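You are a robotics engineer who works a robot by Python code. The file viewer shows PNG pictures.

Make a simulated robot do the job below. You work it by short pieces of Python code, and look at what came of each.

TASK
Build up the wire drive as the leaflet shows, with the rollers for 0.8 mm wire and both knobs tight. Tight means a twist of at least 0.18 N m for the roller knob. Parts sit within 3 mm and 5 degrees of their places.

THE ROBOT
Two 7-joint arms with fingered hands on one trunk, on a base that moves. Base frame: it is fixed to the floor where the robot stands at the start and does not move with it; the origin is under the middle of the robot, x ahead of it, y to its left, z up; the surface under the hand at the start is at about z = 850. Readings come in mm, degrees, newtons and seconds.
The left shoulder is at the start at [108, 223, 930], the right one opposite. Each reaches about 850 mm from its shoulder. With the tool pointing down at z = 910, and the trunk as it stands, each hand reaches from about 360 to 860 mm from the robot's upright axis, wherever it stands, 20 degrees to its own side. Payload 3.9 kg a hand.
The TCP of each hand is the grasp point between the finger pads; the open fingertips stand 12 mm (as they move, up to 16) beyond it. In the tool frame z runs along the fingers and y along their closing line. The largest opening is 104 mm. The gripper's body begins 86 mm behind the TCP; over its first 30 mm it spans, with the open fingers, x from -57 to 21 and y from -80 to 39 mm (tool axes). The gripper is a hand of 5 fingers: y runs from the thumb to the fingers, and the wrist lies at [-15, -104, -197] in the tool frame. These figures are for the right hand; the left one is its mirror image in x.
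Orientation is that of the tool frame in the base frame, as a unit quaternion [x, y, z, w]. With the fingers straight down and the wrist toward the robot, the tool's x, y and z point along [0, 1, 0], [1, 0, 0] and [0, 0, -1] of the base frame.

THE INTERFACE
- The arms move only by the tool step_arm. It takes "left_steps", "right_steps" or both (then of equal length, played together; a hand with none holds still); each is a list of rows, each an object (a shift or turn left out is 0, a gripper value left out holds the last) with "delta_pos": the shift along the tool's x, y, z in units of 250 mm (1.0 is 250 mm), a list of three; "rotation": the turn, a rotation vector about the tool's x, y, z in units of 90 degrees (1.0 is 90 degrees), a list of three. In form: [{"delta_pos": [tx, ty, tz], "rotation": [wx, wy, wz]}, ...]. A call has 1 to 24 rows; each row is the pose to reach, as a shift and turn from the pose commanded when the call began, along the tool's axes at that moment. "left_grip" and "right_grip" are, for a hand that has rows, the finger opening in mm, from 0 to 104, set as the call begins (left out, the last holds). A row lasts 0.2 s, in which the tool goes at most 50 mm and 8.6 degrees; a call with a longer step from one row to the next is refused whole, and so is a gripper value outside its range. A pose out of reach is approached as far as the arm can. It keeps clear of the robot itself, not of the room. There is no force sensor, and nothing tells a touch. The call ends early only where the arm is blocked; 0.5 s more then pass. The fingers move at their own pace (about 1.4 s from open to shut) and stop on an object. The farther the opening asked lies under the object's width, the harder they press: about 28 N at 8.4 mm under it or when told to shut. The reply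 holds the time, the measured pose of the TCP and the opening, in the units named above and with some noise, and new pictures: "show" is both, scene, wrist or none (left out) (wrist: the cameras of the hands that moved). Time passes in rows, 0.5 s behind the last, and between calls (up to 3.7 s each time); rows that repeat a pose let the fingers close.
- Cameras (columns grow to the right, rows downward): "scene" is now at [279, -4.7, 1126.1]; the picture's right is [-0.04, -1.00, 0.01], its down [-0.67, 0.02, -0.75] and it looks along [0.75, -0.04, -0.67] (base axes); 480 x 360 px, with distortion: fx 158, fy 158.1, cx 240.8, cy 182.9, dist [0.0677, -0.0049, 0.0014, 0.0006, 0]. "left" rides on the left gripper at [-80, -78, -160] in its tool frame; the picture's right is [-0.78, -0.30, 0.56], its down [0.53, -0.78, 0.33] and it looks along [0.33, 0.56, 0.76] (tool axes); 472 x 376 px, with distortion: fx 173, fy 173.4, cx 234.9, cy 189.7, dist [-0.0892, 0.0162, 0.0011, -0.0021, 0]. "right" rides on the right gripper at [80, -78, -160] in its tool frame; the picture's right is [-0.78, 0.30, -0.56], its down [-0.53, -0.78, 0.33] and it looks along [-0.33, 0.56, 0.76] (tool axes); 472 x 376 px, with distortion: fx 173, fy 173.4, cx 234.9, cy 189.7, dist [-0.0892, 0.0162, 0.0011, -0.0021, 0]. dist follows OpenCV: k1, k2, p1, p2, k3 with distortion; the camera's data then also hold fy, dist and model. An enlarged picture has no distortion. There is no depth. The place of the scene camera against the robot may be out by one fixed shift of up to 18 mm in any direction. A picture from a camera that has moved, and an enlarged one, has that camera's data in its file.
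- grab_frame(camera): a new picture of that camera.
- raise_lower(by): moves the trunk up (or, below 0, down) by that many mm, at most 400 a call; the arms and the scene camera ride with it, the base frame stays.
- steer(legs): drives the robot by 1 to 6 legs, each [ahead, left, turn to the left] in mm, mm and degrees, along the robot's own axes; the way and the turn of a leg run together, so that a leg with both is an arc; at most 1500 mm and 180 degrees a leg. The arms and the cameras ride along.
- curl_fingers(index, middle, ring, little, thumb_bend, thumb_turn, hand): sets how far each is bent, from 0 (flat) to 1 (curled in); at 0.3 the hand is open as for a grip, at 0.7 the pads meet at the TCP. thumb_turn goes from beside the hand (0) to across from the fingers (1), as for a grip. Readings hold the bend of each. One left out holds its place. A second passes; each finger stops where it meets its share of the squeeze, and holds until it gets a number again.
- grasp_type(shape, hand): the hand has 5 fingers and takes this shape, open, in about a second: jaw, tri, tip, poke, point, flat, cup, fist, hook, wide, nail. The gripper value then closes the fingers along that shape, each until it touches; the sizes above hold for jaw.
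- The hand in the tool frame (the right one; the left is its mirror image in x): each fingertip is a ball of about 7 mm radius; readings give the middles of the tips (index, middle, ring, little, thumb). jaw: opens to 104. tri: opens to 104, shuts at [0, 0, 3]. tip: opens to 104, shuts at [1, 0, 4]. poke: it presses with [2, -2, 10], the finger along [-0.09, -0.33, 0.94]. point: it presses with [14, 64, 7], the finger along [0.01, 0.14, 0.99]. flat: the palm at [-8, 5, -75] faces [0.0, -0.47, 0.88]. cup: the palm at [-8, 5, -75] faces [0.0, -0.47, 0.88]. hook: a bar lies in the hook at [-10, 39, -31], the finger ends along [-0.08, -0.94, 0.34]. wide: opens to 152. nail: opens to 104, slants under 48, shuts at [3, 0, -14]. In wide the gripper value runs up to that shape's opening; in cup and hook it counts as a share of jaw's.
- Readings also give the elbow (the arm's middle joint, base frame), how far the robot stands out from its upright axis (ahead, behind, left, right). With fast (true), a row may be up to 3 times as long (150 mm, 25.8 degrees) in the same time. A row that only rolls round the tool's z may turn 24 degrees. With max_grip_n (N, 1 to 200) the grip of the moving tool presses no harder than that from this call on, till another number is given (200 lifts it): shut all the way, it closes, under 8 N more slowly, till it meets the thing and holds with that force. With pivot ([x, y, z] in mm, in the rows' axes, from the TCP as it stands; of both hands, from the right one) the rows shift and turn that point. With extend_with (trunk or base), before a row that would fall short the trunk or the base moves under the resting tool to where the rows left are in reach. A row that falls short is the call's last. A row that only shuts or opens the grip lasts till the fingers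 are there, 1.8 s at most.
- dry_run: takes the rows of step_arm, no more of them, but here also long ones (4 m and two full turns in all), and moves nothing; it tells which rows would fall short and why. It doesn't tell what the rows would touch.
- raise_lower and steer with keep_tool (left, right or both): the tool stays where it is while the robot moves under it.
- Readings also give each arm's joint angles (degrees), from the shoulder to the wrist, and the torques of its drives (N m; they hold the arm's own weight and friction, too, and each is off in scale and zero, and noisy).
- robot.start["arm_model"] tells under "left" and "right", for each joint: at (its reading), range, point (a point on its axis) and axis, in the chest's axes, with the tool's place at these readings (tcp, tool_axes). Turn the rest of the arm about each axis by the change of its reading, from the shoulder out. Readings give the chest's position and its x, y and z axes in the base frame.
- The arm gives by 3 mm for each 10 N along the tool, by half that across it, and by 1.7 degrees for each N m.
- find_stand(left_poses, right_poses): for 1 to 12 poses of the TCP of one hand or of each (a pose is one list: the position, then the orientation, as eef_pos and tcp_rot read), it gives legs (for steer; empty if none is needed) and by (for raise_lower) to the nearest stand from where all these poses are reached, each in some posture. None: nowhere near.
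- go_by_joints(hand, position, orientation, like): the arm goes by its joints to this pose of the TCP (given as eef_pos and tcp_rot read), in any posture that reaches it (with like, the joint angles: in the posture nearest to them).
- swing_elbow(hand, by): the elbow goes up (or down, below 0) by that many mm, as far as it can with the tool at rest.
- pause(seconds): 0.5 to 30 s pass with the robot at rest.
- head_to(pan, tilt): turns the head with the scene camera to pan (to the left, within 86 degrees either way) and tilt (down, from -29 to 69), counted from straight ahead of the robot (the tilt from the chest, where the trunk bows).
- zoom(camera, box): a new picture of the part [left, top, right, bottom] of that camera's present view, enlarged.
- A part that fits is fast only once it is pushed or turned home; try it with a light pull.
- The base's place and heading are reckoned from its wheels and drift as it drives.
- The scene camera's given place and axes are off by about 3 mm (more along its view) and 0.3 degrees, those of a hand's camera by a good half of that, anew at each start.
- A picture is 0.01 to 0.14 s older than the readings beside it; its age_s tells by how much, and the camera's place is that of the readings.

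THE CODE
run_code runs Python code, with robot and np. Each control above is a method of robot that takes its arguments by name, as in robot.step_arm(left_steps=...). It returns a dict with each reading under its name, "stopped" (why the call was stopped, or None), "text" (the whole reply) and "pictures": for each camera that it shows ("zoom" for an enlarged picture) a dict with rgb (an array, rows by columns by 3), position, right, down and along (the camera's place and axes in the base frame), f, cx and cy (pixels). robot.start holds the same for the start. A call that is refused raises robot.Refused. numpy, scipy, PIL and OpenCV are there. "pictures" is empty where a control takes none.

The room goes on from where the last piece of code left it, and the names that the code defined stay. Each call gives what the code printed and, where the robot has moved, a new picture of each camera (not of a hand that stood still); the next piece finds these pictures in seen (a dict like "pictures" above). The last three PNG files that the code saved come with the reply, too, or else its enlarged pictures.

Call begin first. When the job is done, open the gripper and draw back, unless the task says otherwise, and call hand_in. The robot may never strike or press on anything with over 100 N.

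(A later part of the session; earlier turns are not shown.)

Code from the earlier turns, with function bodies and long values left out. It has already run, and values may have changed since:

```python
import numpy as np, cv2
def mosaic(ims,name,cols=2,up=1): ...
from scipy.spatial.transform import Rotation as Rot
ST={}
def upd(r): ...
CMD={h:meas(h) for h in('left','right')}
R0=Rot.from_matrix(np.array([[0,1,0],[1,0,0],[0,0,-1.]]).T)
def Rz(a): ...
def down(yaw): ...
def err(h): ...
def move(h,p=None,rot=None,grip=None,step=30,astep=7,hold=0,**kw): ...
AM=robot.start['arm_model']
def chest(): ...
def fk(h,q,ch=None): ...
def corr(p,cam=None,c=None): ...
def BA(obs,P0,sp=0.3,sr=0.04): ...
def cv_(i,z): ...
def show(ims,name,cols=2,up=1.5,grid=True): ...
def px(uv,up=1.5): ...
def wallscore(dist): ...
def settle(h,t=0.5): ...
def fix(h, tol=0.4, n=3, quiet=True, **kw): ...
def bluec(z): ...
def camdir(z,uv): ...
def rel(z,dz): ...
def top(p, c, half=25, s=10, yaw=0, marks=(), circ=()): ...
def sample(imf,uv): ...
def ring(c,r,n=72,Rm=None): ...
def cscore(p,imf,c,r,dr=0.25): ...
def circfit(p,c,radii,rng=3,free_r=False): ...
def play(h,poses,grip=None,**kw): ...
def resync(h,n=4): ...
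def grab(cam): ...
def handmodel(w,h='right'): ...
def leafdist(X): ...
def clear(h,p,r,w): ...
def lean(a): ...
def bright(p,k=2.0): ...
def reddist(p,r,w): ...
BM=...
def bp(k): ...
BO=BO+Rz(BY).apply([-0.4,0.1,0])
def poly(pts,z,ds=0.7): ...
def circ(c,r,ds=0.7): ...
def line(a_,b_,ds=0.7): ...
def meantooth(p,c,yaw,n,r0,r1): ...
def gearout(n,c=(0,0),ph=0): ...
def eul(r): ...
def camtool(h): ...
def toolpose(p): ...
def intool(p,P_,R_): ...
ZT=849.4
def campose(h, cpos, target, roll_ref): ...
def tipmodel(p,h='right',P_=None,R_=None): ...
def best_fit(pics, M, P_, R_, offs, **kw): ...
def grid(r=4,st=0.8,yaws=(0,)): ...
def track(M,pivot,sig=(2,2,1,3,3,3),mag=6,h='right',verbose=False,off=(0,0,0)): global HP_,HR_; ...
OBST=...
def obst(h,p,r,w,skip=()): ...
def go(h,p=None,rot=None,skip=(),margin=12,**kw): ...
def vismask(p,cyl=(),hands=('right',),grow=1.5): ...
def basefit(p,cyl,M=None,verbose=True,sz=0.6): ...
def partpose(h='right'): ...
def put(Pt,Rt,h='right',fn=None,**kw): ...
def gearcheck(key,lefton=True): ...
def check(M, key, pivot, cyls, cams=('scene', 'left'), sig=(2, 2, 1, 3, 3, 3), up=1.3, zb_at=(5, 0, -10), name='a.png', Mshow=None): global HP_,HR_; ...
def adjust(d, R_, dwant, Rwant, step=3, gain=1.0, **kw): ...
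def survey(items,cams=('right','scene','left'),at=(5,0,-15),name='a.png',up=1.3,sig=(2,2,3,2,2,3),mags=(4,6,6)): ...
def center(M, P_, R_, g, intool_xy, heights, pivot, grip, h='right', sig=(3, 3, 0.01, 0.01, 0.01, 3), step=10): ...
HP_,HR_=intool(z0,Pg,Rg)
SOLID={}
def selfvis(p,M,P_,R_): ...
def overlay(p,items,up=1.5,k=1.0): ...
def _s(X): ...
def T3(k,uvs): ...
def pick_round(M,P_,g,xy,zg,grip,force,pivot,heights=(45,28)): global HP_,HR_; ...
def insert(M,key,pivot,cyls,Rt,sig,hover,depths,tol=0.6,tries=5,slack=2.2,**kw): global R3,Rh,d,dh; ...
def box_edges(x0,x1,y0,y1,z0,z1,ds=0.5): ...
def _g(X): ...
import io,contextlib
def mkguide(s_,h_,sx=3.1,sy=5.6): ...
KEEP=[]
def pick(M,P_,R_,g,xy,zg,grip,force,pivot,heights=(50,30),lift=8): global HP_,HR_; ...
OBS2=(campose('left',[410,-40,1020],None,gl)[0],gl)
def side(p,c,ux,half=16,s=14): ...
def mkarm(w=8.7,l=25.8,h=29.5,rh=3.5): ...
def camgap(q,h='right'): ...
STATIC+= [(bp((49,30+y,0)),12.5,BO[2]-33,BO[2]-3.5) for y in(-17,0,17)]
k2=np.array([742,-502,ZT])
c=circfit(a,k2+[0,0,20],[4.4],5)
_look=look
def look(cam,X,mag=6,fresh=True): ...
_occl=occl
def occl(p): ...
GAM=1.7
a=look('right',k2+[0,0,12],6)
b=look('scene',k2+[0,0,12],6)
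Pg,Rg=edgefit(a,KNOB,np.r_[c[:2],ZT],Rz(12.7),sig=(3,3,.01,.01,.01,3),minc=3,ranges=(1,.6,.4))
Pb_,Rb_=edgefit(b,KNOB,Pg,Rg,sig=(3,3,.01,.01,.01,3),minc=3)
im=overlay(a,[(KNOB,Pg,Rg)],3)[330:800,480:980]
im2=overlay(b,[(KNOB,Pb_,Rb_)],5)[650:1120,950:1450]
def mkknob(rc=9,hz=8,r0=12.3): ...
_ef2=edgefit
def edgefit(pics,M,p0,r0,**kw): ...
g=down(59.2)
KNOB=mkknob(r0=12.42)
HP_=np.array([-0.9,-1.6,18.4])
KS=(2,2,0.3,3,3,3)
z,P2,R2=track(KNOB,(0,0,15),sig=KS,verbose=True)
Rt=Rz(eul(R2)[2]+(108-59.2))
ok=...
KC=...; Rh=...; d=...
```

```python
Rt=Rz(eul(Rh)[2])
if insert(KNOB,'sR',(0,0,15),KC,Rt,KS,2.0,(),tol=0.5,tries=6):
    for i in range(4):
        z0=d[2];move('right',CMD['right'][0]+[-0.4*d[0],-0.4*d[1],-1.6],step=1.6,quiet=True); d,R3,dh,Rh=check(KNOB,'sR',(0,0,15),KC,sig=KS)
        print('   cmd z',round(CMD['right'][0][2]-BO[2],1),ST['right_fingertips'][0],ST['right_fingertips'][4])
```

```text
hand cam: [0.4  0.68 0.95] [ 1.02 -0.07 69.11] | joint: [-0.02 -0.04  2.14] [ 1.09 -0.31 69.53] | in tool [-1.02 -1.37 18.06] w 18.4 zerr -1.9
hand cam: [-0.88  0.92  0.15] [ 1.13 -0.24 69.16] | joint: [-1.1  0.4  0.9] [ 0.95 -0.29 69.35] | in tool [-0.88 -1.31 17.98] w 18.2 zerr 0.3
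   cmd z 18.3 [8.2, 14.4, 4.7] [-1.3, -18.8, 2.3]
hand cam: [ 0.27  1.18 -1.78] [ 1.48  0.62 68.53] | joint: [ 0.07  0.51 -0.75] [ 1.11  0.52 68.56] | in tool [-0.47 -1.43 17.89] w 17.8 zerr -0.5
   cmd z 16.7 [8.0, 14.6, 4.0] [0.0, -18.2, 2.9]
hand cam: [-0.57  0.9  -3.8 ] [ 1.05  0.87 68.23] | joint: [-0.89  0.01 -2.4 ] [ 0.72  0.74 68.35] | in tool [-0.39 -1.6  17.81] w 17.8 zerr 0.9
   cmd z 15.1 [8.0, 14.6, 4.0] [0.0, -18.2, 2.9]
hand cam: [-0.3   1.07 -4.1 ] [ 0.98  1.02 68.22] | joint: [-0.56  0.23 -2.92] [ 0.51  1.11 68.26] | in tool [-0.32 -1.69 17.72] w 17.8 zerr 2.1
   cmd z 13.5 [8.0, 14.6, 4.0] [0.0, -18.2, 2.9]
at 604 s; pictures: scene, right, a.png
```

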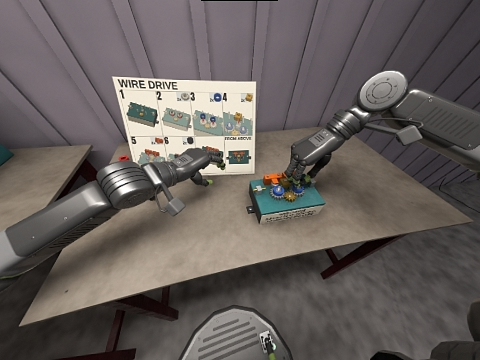

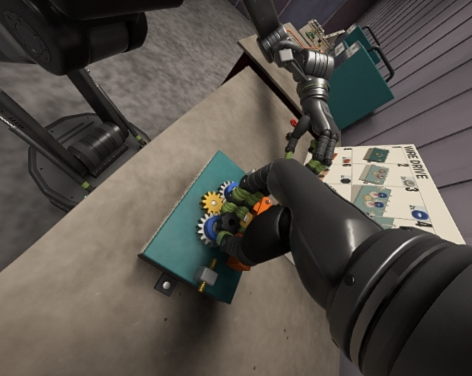

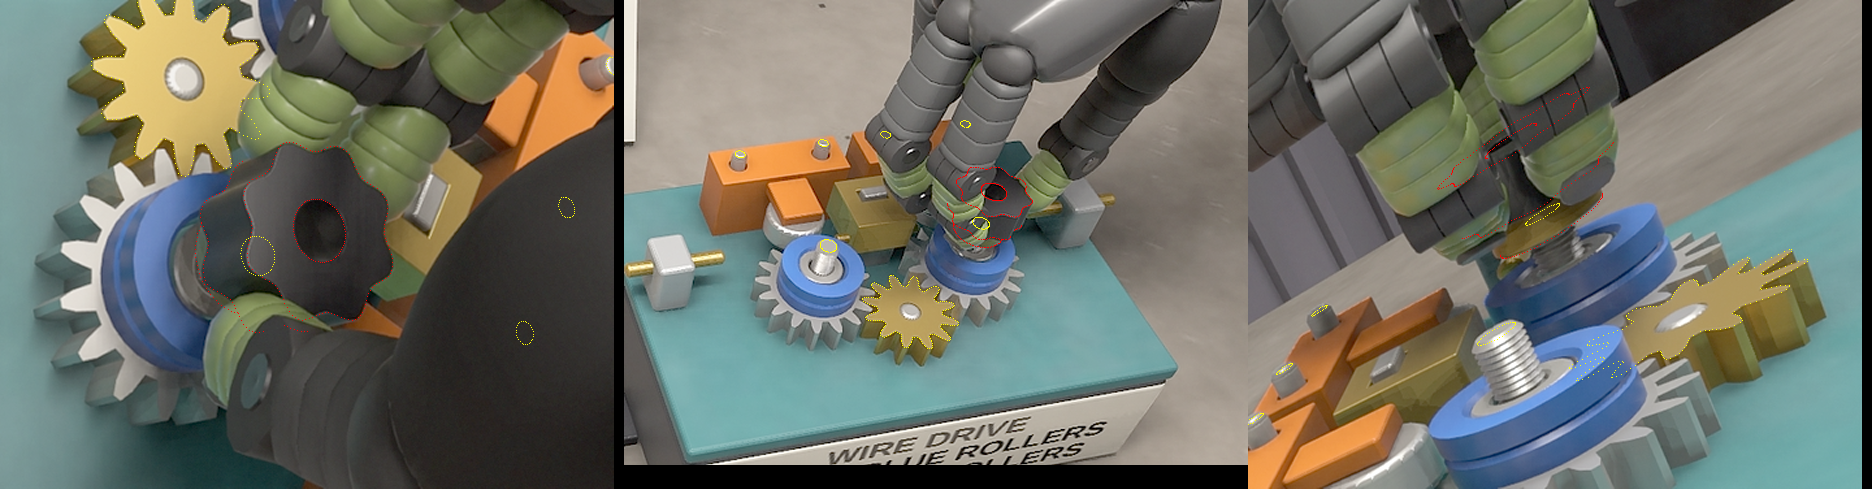

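```python
def turn(deg,axis,dz=0,astep=8,h='right',**kw):
    P_,r_=CMD[h];n=int(np.ceil(abs(deg)/astep));ps=[]
    for k in range(1,n+1):
        q=Rz(deg*k/n);ps.append((np.r_[axis[:2],0]+q.apply(P_-np.r_[axis[:2],0])+[0,0,dz*k/n],q*r_))
    return play(h,ps,quiet=True,**kw)
def hyaw(h='right'): return eul(CMD[h][1]*R0.inv())[2]
AX=CMD['right'][0]+CMD['right'][1].apply(HP_)-np.r_[d[:2]*0.5,0]
for i in range(3):
    turn(-37,AX,dz=-0.25); d,R3,dh,Rh=check(KNOB,'sR',(0,0,15),KC,sig=(2,2,.3,3,3,6),name='abc'[i]+'.png');print('   hand yaw',round(hyaw(),1),'knob-hand',round(eul(Rh)[2]-hyaw(),1),ST['right_joint torques'])
```

```text
hand cam: [-0.12  0.45 -4.38] [ 1.28  0.86 31.73] | joint: [-0.11  0.38 -4.34] [ 1.06  0.71 31.6 ] | in tool [-0.38 -1.8  17.66] w 17.8 zerr 0.8
   hand yaw 72.3 knob-hand -40.6 [6.18, -0.07, 6.54, -0.34, 0.31, 1.01, -0.02]
hand cam: [ 0.04  0.22 -4.14] [ 0.2   0.78 -4.98] | joint: [ 0.06  0.08 -4.11] [-0.87  0.15 -5.11] | in tool [-0.65 -2.26 17.58] w 17.8 zerr -0.4
   hand yaw 35.3 knob-hand -40.3 [5.81, -1.17, 5.95, -1.06, -0.4, 1.07, 0.03]
hand cam: [-0.47  0.38 -5.47] [  0.44   0.7  -36.54] | joint: [-0.16 -0.08 -5.96] [ -0.1   -0.13 -36.43] | in tool [-1.08 -2.55 17.54] w 16.6 zerr -0.4
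   hand yaw -1.7 knob-hand -34.9 [8.08, -1.03, 5.91, -2.17, -1.33, 0.23, 0.03]
at 609 s; pictures: scene, right, a.png, b.png, c.png
```

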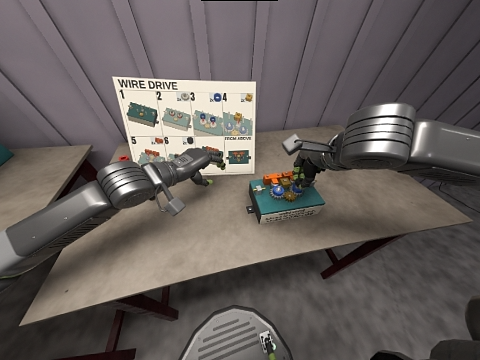

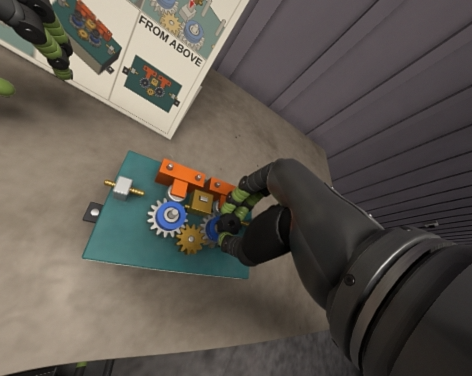

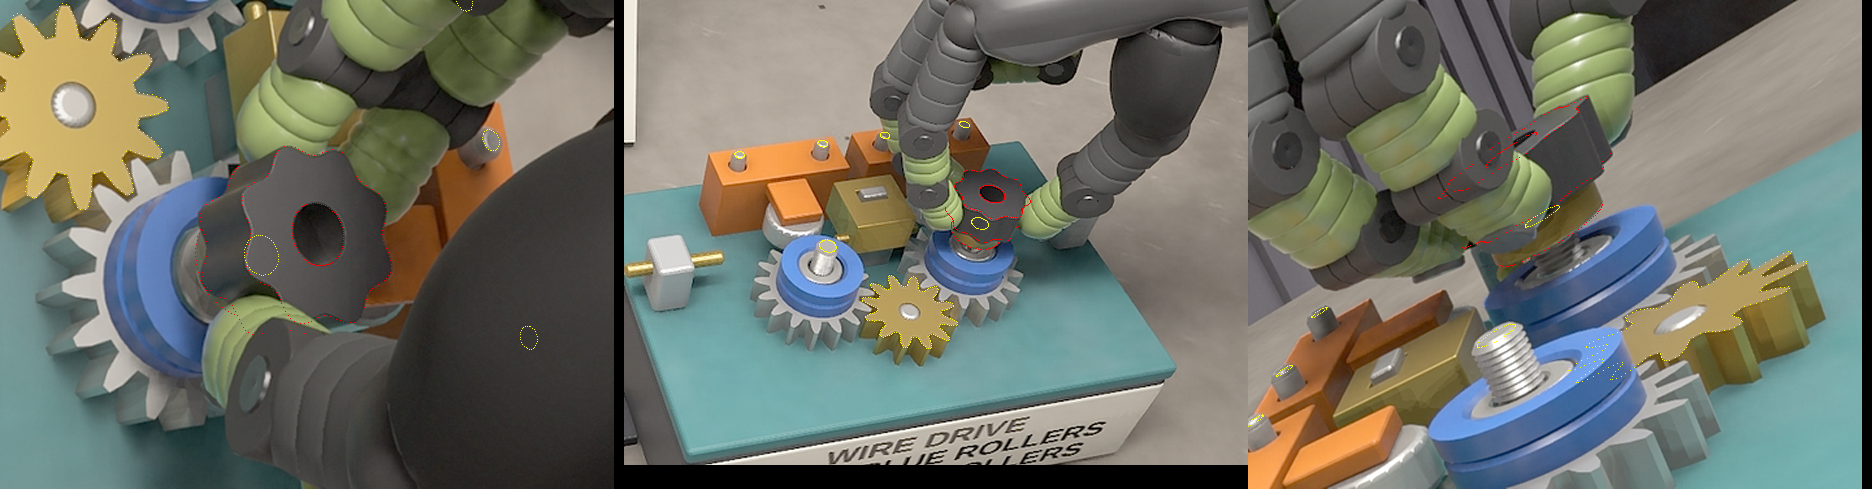

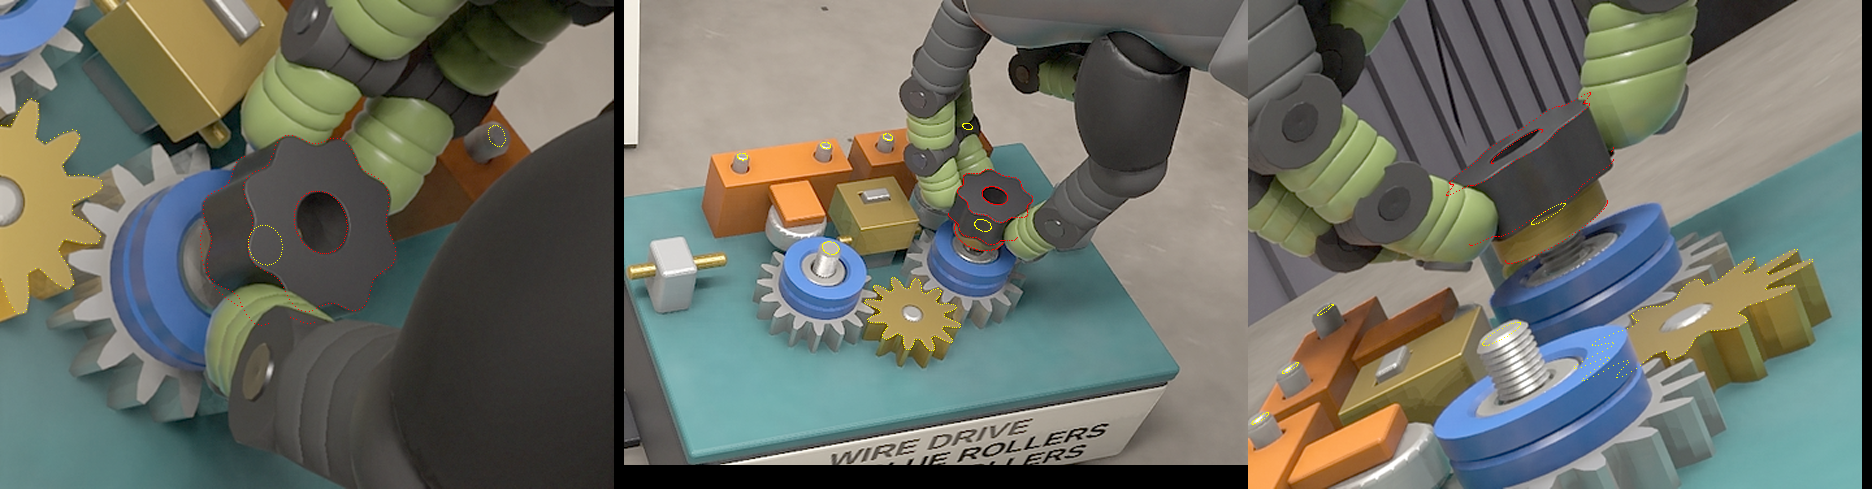

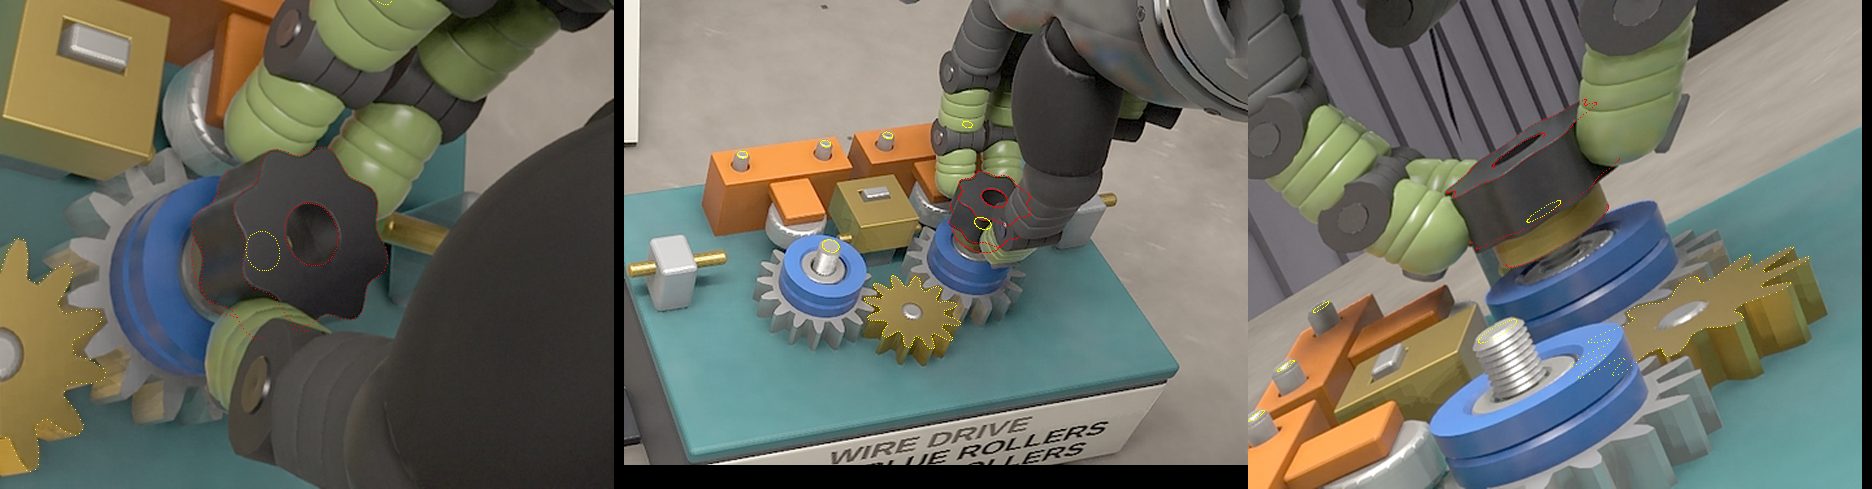

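```python
KS2=(2,2,1,3,3,6)
move('right',CMD['right'][0]+[0,0,2.5],step=1.3,hold=1,quiet=True); d,R3,dh,Rh=check(KNOB,'sR',(0,0,15),KC,sig=KS2)
```

```text
hand cam: [-0.66  0.65 -5.1 ] [  0.66   0.73 -37.11] | joint: [-0.1  -0.02 -6.  ] [  0.26  -0.34 -37.04] | in tool [-0.55 -2.94 17.45] w 16.7 zerr -2.5
at 610 s; pictures: scene, a.png
```

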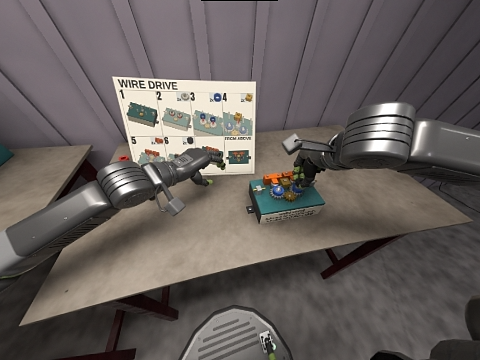

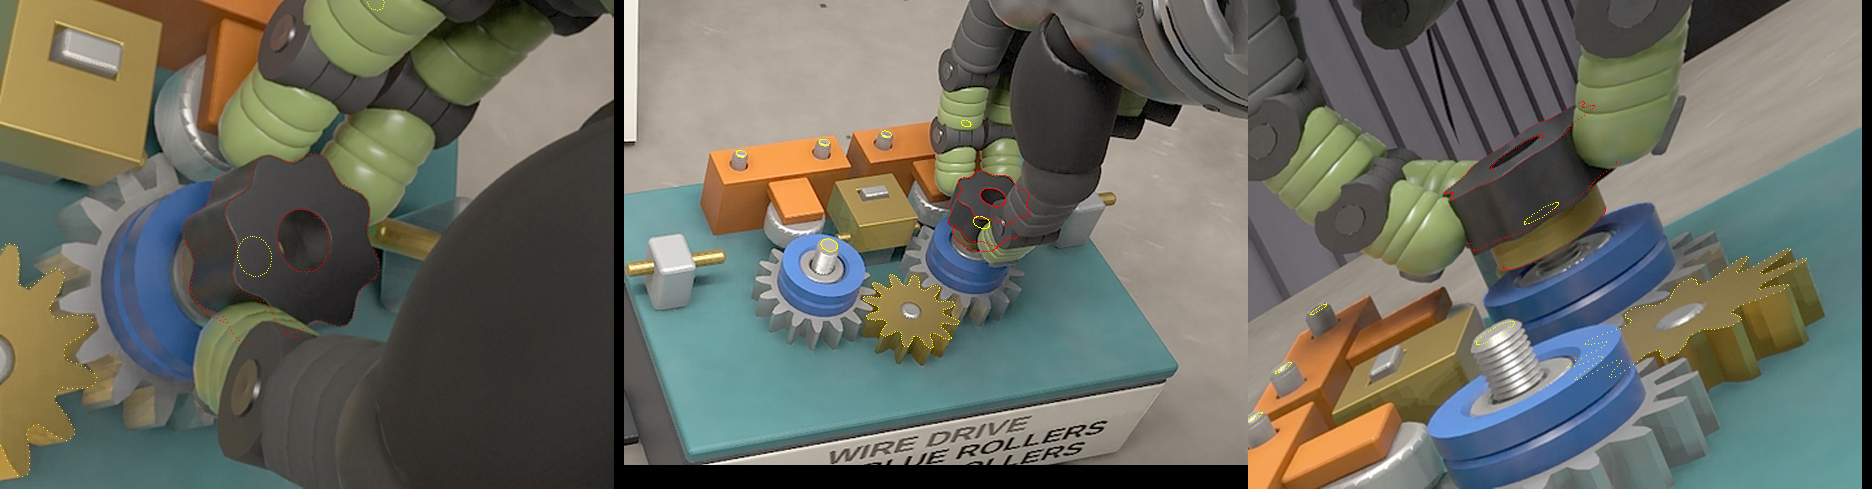

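```python
KN=dict(key='sR',z=-6.0,yaw=eul(Rh)[2],total=0)
def quietly(f,*a,**k):
    with contextlib.redirect_stdout(io.StringIO()): return f(*a,**k)
def knobmeas(name='a.png',cams=('scene','left'),search=0):
    # knob pose with its axis on the shaft; updates KN and the in-tool pose
    global HP_,HR_
    z=look('right',bp(KN['key'])+[0,0,KN['z']+14],6);zb=look('right',bp((5,0,-10)),3,False)
    cyl=STATIC+[(bp(KN['key']),13,BO[2]+KN['z'],BO[2]+KN['z']+20)]
    Pb,Rb=basefit(zb,cyl,verbose=False);S_=Pb+Rb.apply(BM[KN['key']]);P_=S_+[0,0,KN['z']]
    offs=[np.array([x,y,0,w]) for x in(-.8,0,.8) for y in(-.8,0,.8) for w in np.arange(-search,search+.1,2.5)]
    P2,R2=quietly(best_fit,z,KNOB,P_,Rz(KN['yaw']),offs,sig=(1,1,.3,1,1,5),pivot=(0,0,15),masks=[vismask(z,grow=-1)])
    pics=[z];mk=[vismask(z,grow=-1)]
    for cam in cams:
        c=look(cam,(P_+bp((0,0,-5)))/2,6);Pc,Rc_=basefit(c,cyl,verbose=False,sz=0.5);c2=dict(c);c2['position']=c['position']+Pb-Pc;pics.append(c2);mk.append(vismask(c2,grow=0))
    if cams:
        P3,R3=edgefit(pics[1:],KNOB,P_,Rz(eul(R2)[2]),sig=(.3,.3,2,.1,.1,.3),masks=mk[1:],verbose=False,ranges=(1.5,1,.6,.4));KN['z']=P3[2]-S_[2]
    else: P3,R3=P2,R2
    dy=(eul(R2)[2]-KN['yaw']+180)%360-180;KN['yaw']+=dy;KN['total']+=dy
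    HP_,HR_=intool(z,P2,R2)
    if name: mosaic([overlay(p,[(KNOB,P3,R3)],1.2) for p in pics],name,len(pics))
    return dy
def release_knob():
    move('right',grip=34,hold=1,quiet=True);move('right',CMD['right'][0]+[0,0,11],step=6,quiet=True)
def regrip(force=12,top=110,phase=0,zin=18.9):
    global AX
    y0=top-((top-(KN['yaw']+phase))%45)
    turn(y0-hyaw(),AX)
    for it in range(2):
        knobmeas(None,cams=(),search=5)
        e=HP_-[-0.6,-1.3,0];o_=CMD['right'][0]+CMD['right'][1].apply(HP_);AX=o_.copy();g=down(y0)
        tgt=o_-g.apply([-0.6,-1.3,zin if it else zin+6])
        move('right',tgt,g,step=4,quiet=True)
    move('right',grip=0,max_grip_n=force,hold=1,quiet=True)
    knobmeas(None,cams=(),search=10);return y0
def stroke(end=-8,force=12,seg=2):
    release_knob();y0=regrip(force);ky0=KN['yaw'];msg='start %.0f w %.1f intool %s'%(y0,ST['right_width'],HP_.round(1));lag=0
    for k in range(seg):
        dd=(end-y0)/seg;turn(dd,AX,dz=dd/360*1.25);KN['yaw']+=dd;KN['total']+=dd
        dy=knobmeas(search=15,cams=('scene','left') if k==seg-1 else ());lag+=dy;msg+=' | lag %.1f'%lag
        if lag>12: break
    print(msg,'| z %.2f total %.0f w %.1f'%(KN['z'],KN['total'],ST['right_width']),'err',err('right')[0].round(1));return lag
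move('right',CMD['right'][0]+[0,0,-2],step=2,quiet=True)
for i in range(2):
    if stroke()>12: break
```

```text
start 98 w 16.6 intool [-0.5 -1.2 18. ] | lag -1.0 | lag -1.8 | z -6.52 total -110 w 16.4 err [-1.1  2.  -0.9]
start 78 w 19.9 intool [-1.2 -1.  18.8] | lag 3.3 | lag 4.2 | z -6.83 total -192 w 18.1 err [-1.   1.  -0.2]
at 635 s; pictures: scene, right, a.png
```

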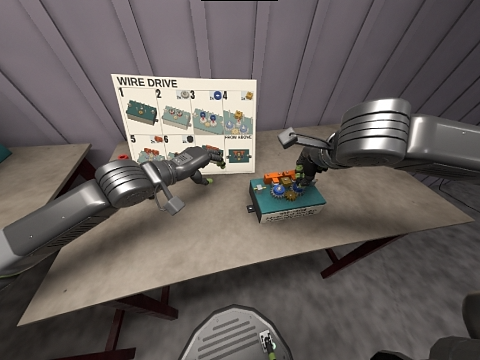

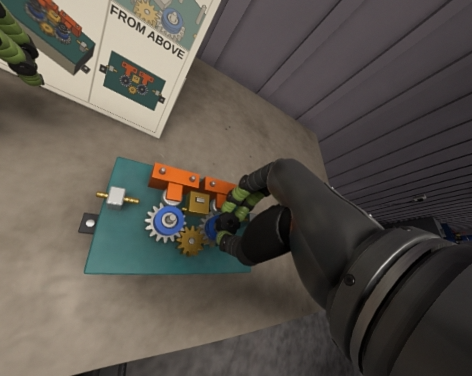

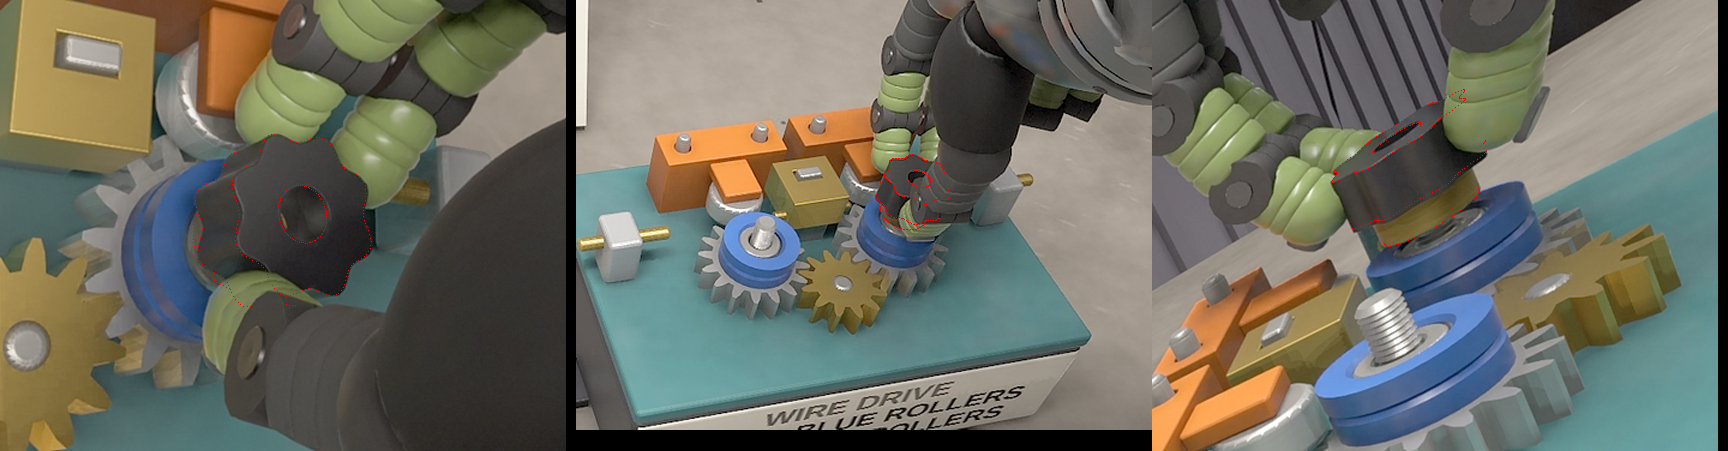

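```python
for i in range(5):
    if stroke()>12: break
```

```text
start 86 w 20.1 intool [-1.2 -1.5 18.9] | lag 0.4 | lag 0.0 | z -7.13 total -286 w 19.7 err [-1.1  1.4 -0.6]
start 82 w 21.1 intool [-1.4 -0.3 18.9] | lag 3.4 | lag 7.6 | z -7.41 total -369 w 17.6 err [-1.6  2.3  0.4]
start 89 w 19.4 intool [-0.4 -0.4 18.4] | lag -1.0 | lag -0.1 | z -7.74 total -467 w 18.3 err [-1.3  1.9  0.2]
start 81 w 19.0 intool [ 0.9 -1.9 17.8] | lag 5.4 | lag 5.4 | z -8.06 total -550 w 17.9 err [-0.8  0.9  0.2]
start 88 w 21.1 intool [-0.6 -1.  18.1] | lag 0.5 | lag -1.0 | z -8.38 total -647 w 17.8 err [-1.7  2.  -0.6]
at 698 s; pictures: scene, a.png
```

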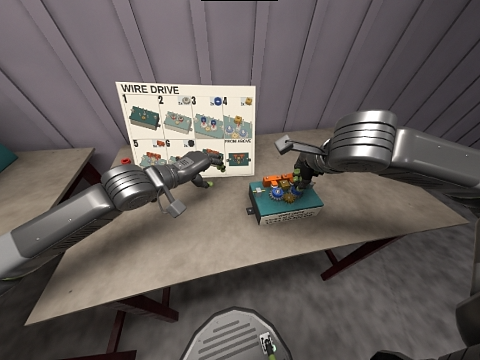

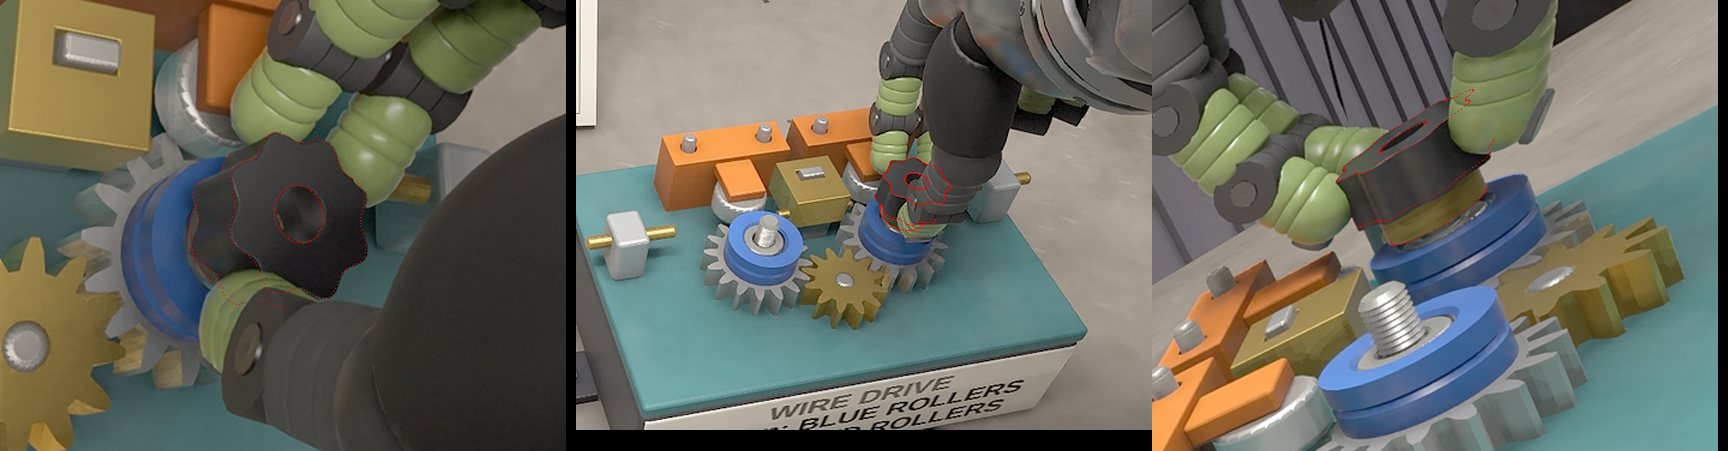

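```python
def knobmeas(name='a.png',cams=('scene','left'),search=(0,0)):
    global HP_,HR_
    if np.isscalar(search): search=(-search,search)
    z=look('right',bp(KN['key'])+[0,0,KN['z']+14],6);zb=look('right',bp((5,0,-10)),3,False)
    cyl=STATIC+[(bp(KN['key']),13,BO[2]+KN['z'],BO[2]+KN['z']+20)]
    Pb,Rb=basefit(zb,cyl,verbose=False);S_=Pb+Rb.apply(BM[KN['key']]);P_=S_+[0,0,KN['z']]
    offs=[np.array([x,y,0,w]) for x in(-.8,0,.8) for y in(-.8,0,.8) for w in np.arange(search[0],search[1]+.1,2.5)]
    P2,R2=quietly(best_fit,z,KNOB,P_,Rz(KN['yaw']),offs,sig=(1,1,.3,1,1,5),pivot=(0,0,15),masks=[vismask(z,grow=-1)])
    pics=[z];mk=[vismask(z,grow=-1)]
    for cam in cams:
        c=look(cam,(P_+bp((0,0,-5)))/2,6);Pc,Rc_=basefit(c,cyl,verbose=False,sz=0.5);c2=dict(c);c2['position']=c['position']+Pb-Pc;pics.append(c2);mk.append(vismask(c2,grow=0))
    if cams:
        P3,R3=edgefit(pics[1:],KNOB,P_,Rz(eul(R2)[2]),sig=(.3,.3,2,.1,.1,.3),masks=mk[1:],verbose=False,ranges=(1.5,1,.6,.4));KN['z']=P3[2]-S_[2]
    else: P3,R3=P2,R2
    dy=(eul(R2)[2]-KN['yaw']+180)%360-180;KN['yaw']+=dy;KN['total']+=dy
    HP_,HR_=intool(z,P2,R2)
    if name: mosaic([overlay(p,[(KNOB,P3,R3)],1.2) for p in pics],name,len(pics))
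    return dy
def stroke(end=-8,force=12,segdeg=22,stop=14,top=110):
    release_knob();y0=regrip(force,top);msg='start %.0f w %.1f intool %s lag'%(y0,ST['right_width'],HP_.round(1));lag=0
    seg=int(np.ceil((y0-end)/segdeg))
    for k in range(seg):
        dd=(end-y0)/seg;turn(dd,AX,dz=dd/360*1.25);KN['yaw']+=dd;KN['total']+=dd
        lag+=knobmeas(None,search=(-7.5,-dd+2.5),cams=());msg+=' %.1f'%lag
        if lag>stop: break
    knobmeas(search=2.5)
    print(msg,'| z %.2f total %.0f w %.1f'%(KN['z'],KN['total'],ST['right_width']),'err',err('right')[0].round(1));return lag
for i in range(5):
    if stroke()>14: break
print(ST['chest position'])
```

```text
start 81 w 19.7 intool [-0.5 -1.9 18.7] lag 4.1 5.1 2.4 5.1 5.2 | z -8.70 total -730 w 17.8 err [-0.8  1.9  0.5]
start 88 w 18.3 intool [-0.6 -0.4 18.4] lag 1.8 -3.6 -3.2 0.7 -0.4 | z -8.99 total -828 w 16.7 err [-1.6  2.1  0.4]
start 80 w 17.7 intool [ 0.2 -0.8 19.7] lag 6.3 5.0 3.9 3.9 3.5 | z -9.30 total -912 w 17.3 err [-1.1  1.5 -1.7]
start 86 w 16.9 intool [-1.2 -0.9 19.2] lag -0.7 -1.3 -2.4 -0.7 1.0 | z -9.56 total -1005 w 17.2 err [-0.8  2.6 -1.3]
start 83 w 19.0 intool [-1.2 -1.1 18.2] lag 5.5 4.7 4.8 2.9 4.9 | z -9.88 total -1091 w 17.5 err [-0.2  1.3 -1.7]
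[88.3, -167.0, 1092.2]
at 771 s; pictures: scene, a.png
```

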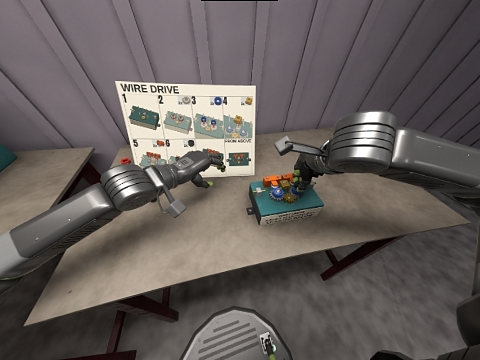

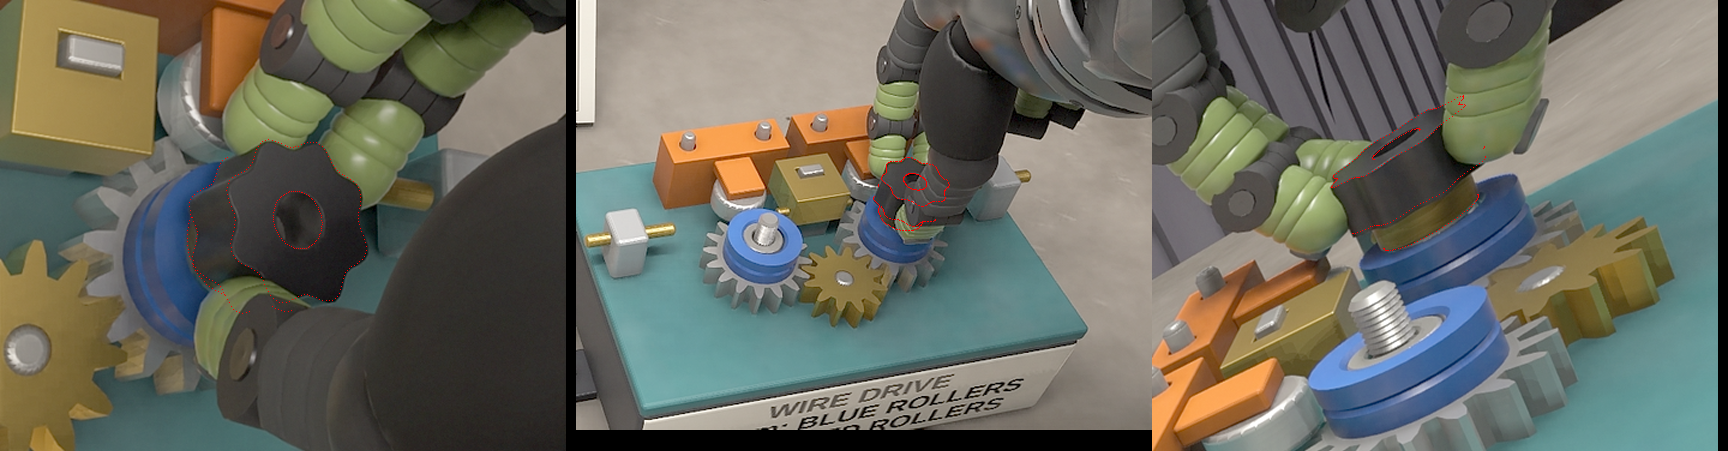

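```python
for i in range(5):
    if stroke()>14: break
```

```text
start 87 w 17.0 intool [ 0.  -1.9 19.3] lag 0.7 -1.8 -1.8 -1.9 -1.8 | z -10.19 total -1188 w 15.9 err [-1.3 -0.5 -2.1]
start 80 w 15.9 intool [-1.  -1.3 19.2] lag 6.8 5.4 3.2 3.1 4.8 | z -10.55 total -1271 w 16.4 err [-1.   1.9 -2.2]
start 87 w 16.7 intool [-0.8 -0.6 18.8] lag 1.1 3.9 4.5 7.8 25.4 | z -10.69 total -1341 w 16.7 err [-1.7  0.5 -3.6]
at 813 s; pictures: scene, a.png
```

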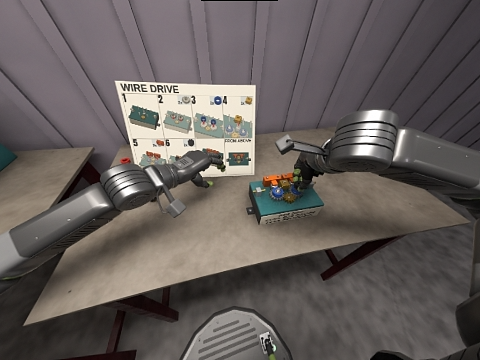

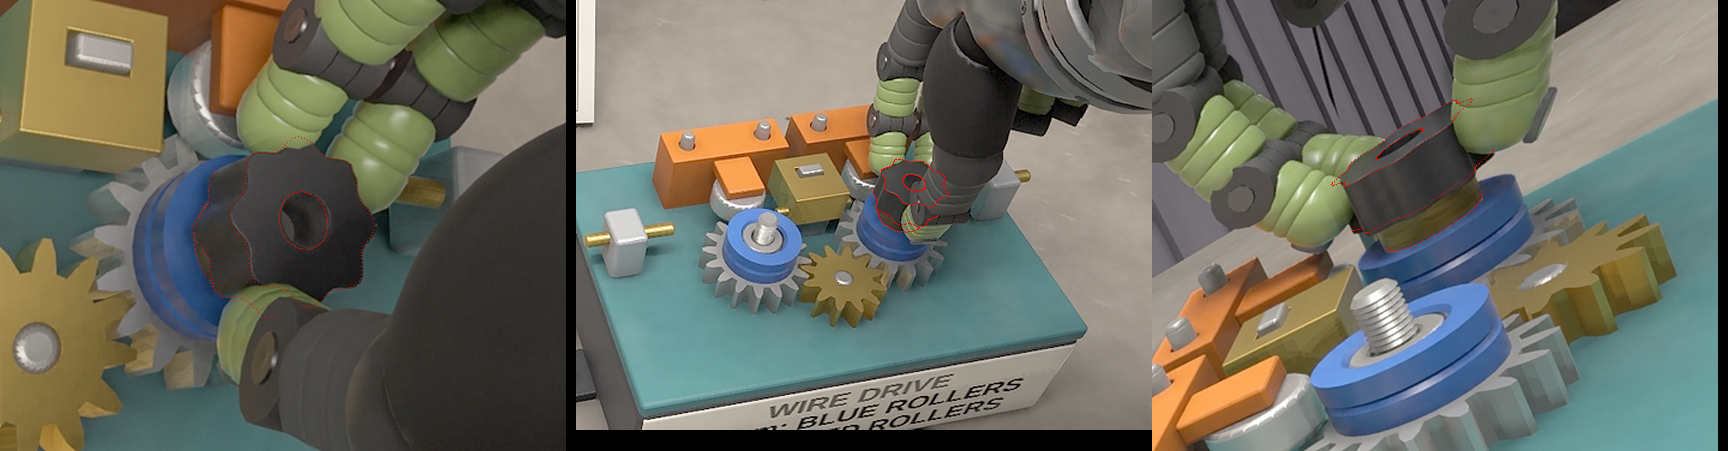

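```python
def jac(h,q,X):
    m=AM[h];c,C=chest();Rm=np.eye(3);t=np.zeros(3);J=[]
    for i in range(7):
        a_=np.array(m['axis'][i],float);a_/=np.linalg.norm(a_);p_=np.array(m['point'][i],float)
        ax=C@Rm@a_;pt=c+C@(Rm@p_+t);J.append(np.r_[np.cross(ax,(X-pt)/1000),ax])
        Ri=Rot.from_rotvec(a_*np.radians(q[i]-m['at'][i])).as_matrix();t=Rm@(p_-Ri@p_)+t;Rm=Rm@Ri
    return np.array(J)
def torques(n=2):
    T=[ST['right_joint torques']]
    for i in range(n): upd(robot.pause(seconds=0.5));T.append(ST['right_joint torques'])
    return np.mean(T,0)
def wrench(dT):
    q=ST['right_joint angles'];J=jac('right',q,fk('right',q)[0]);sg=np.array([1,1,.8,.6,.2,.2,.03]);pr=np.array([8,8,8,.15,.15,1])
    A=np.vstack([J/sg[:,None],np.diag(1/pr)]);w=np.linalg.lstsq(A,np.r_[dT/sg,np.zeros(6)],rcond=None)[0];return w,np.sqrt(np.linalg.inv(A.T@A)[5,5])
def tighten(force,steps=8,dd=-6,top=85,phase=0,zin=18.9,stopat=None):
    release_knob();y0=top-((top-(KN['yaw']+phase))%45);turn(y0+6-hyaw(),AX);turn(-6,AX);base=[torques()]
    for k in range(steps): turn(dd,AX);base.append(torques())
    regrip(force,top,phase,zin);ky=KN['yaw'];print('grip',ST['right_width'],HP_.round(1),'yaw',round(hyaw()),'dT',(torques()-base[0]).round(2))
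    for k in range(steps):
        turn(dd,AX);T=torques();dy=knobmeas(None,cams=(),search=(dd-2.5,2.5));w,sd=wrench(T-base[k+1])
        print('hand %d knob %.1f w %.1f'%(dd*(k+1),KN['yaw']-ky,ST['right_width']),'dT',(T-base[k+1]).round(2),'F',w[:3].round(1),'twist %.2f +-%.2f'%(w[5],sd),'tips',np.array(ST['right_fingertips'])[[0,1,4],:2].ravel())
    knobmeas(search=2.5);print(KN)
tighten(200)
```

```text
grip 16.5 [-1.1 -1.1 19.2] yaw 62 dT [ 0.58  0.9   0.14 -0.42 -0.3   0.09 -0.05]
hand -6 knob -0.5 w 13.6 dT [ 0.54  1.45  0.27 -0.77 -0.5   0.31 -0.03] F [ 2.3 -0.6  0.8] twist -0.05 +-0.10 tips [ 10.3  12.2  -9.8  15.   -0.8 -16.9]
hand -12 knob -8.7 w 14.7 dT [ 0.5   1.52  0.47 -1.62 -0.95 -0.05 -0.02] F [ 3.5 -2.3  0.4] twist -0.15 +-0.10 tips [  5.9  14.4  -9.3  14.   -1.4 -17. ]
hand -18 knob -9.4 w 14.7 dT [ 0.73  2.45  0.62 -2.04 -1.15 -0.24  0.03] F [ 3.8 -3.5  1.1] twist -0.25 +-0.10 tips [  5.8  12.9  -9.7  15.3  -3.9 -18.4]
hand -24 knob -10.3 w 14.3 dT [ 0.64  2.96  0.83 -2.19 -1.09 -0.34  0.07] F [ 3.5 -3.9  1.7] twist -0.27 +-0.10 tips [  7.9  13.2 -11.8  14.8  -2.4 -17.5]
hand -30 knob -13.3 w 13.5 dT [ 0.56  1.92  0.64 -1.59 -0.99 -0.36  0.22] F [ 3.  -2.5  1. ] twist -0.41 +-0.09 tips [ 12.4  10.8 -10.   14.7  -0.7 -17.2]
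hand -36 knob -10.9 w 1.9 dT [-0.74  3.74 -1.3   2.24  1.49 -1.93 -0.18] F [-11.5  -8.    2. ] twist -0.06 +-0.10 tips [10.6  8.5 -9.3  6.4 17.3  4.5]
hand -42 knob -11.3 w 1.8 dT [-1.99  2.01 -1.75  3.26  2.19 -1.54 -0.07] F [-13.1  -4.8  -0. ] twist -0.11 +-0.10 tips [ 9.8  8.9 -9.4  7.3 16.3  6.5]
hand -48 knob -12.0 w 0.0 dT [-2.55  2.02 -2.39  3.31  2.5  -1.87 -0.24] F [-14.   -5.8  -1.5] twist -0.04 +-0.10 tips [ 9.   8.1 -8.7  7.2 15.9  4.6]
{'key': 'sR', 'z': np.float64(-10.801083840353385), 'yaw': np.float64(-1387.724010985504), 'total': np.float64(-1350.6183754938704)}
at 853 s; pictures: scene, right, a.png
```

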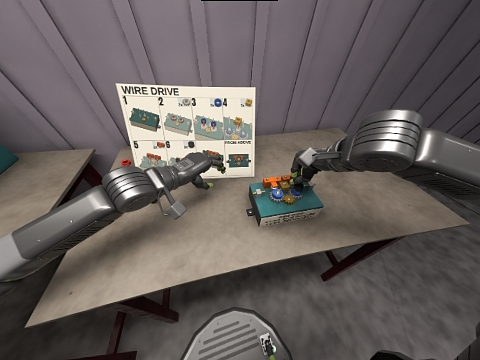

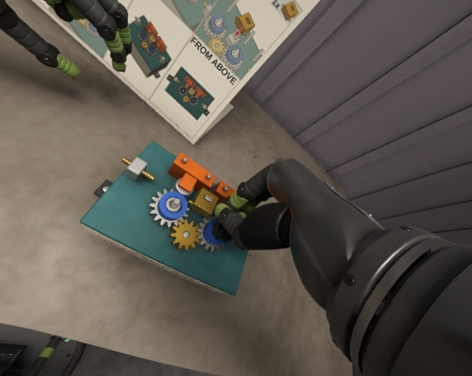

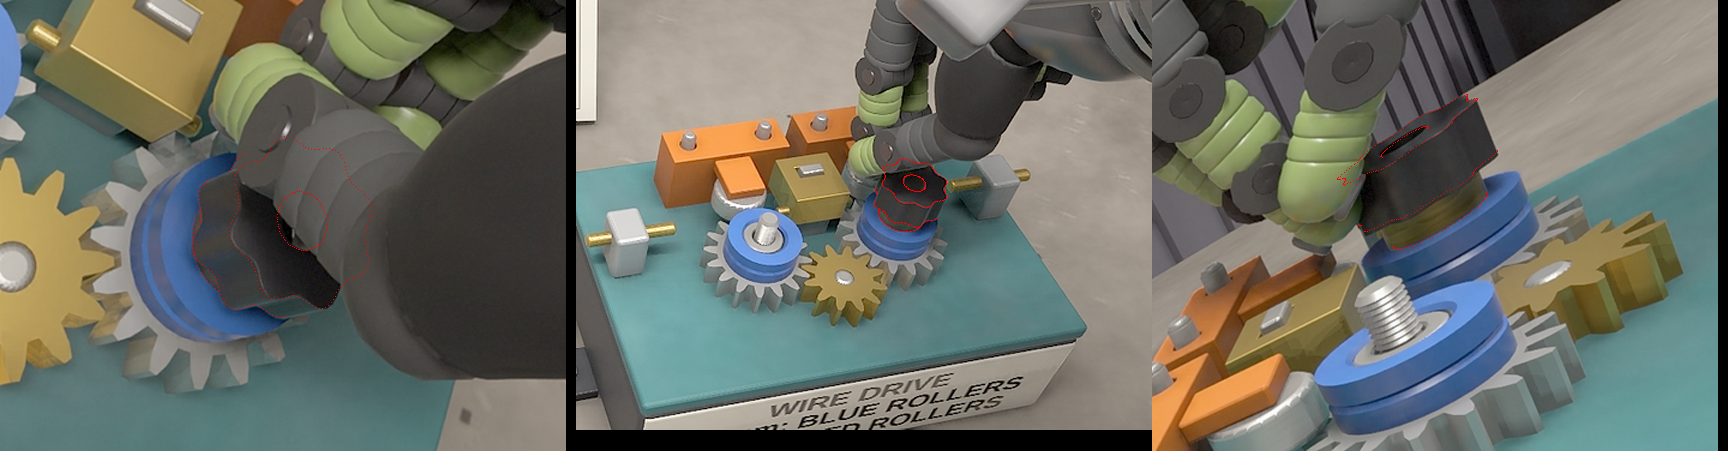

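```python
move('right',CMD['right'][0]+[0,0,18],step=4,quiet=True)
move('right',grip=34,hold=3,quiet=True);print(ST['right_fingertips'],ST['right_width'])
move('right',CMD['right'][0]+[0,0,-7],step=4,quiet=True)
k0=KN['yaw'];knobmeas(search=7.5);print(KN,KN['yaw']-k0,HP_)
```

```text
[[9.0, 23.5, 3.9], [-9.5, 24.4, 4.0], [-25.4, -7.0, -56.0], [-37.5, -7.6, -62.2], [0.1, -24.0, 2.2]] 32.9
{'key': 'sR', 'z': np.float64(-10.78467764168738), 'yaw': np.float64(-1387.2978355560797), 'total': np.float64(-1350.192200064446)} 0.4261754294243474 [-0.78 -1.67 31.18]
at 858 s; pictures: scene, right, a.png
```

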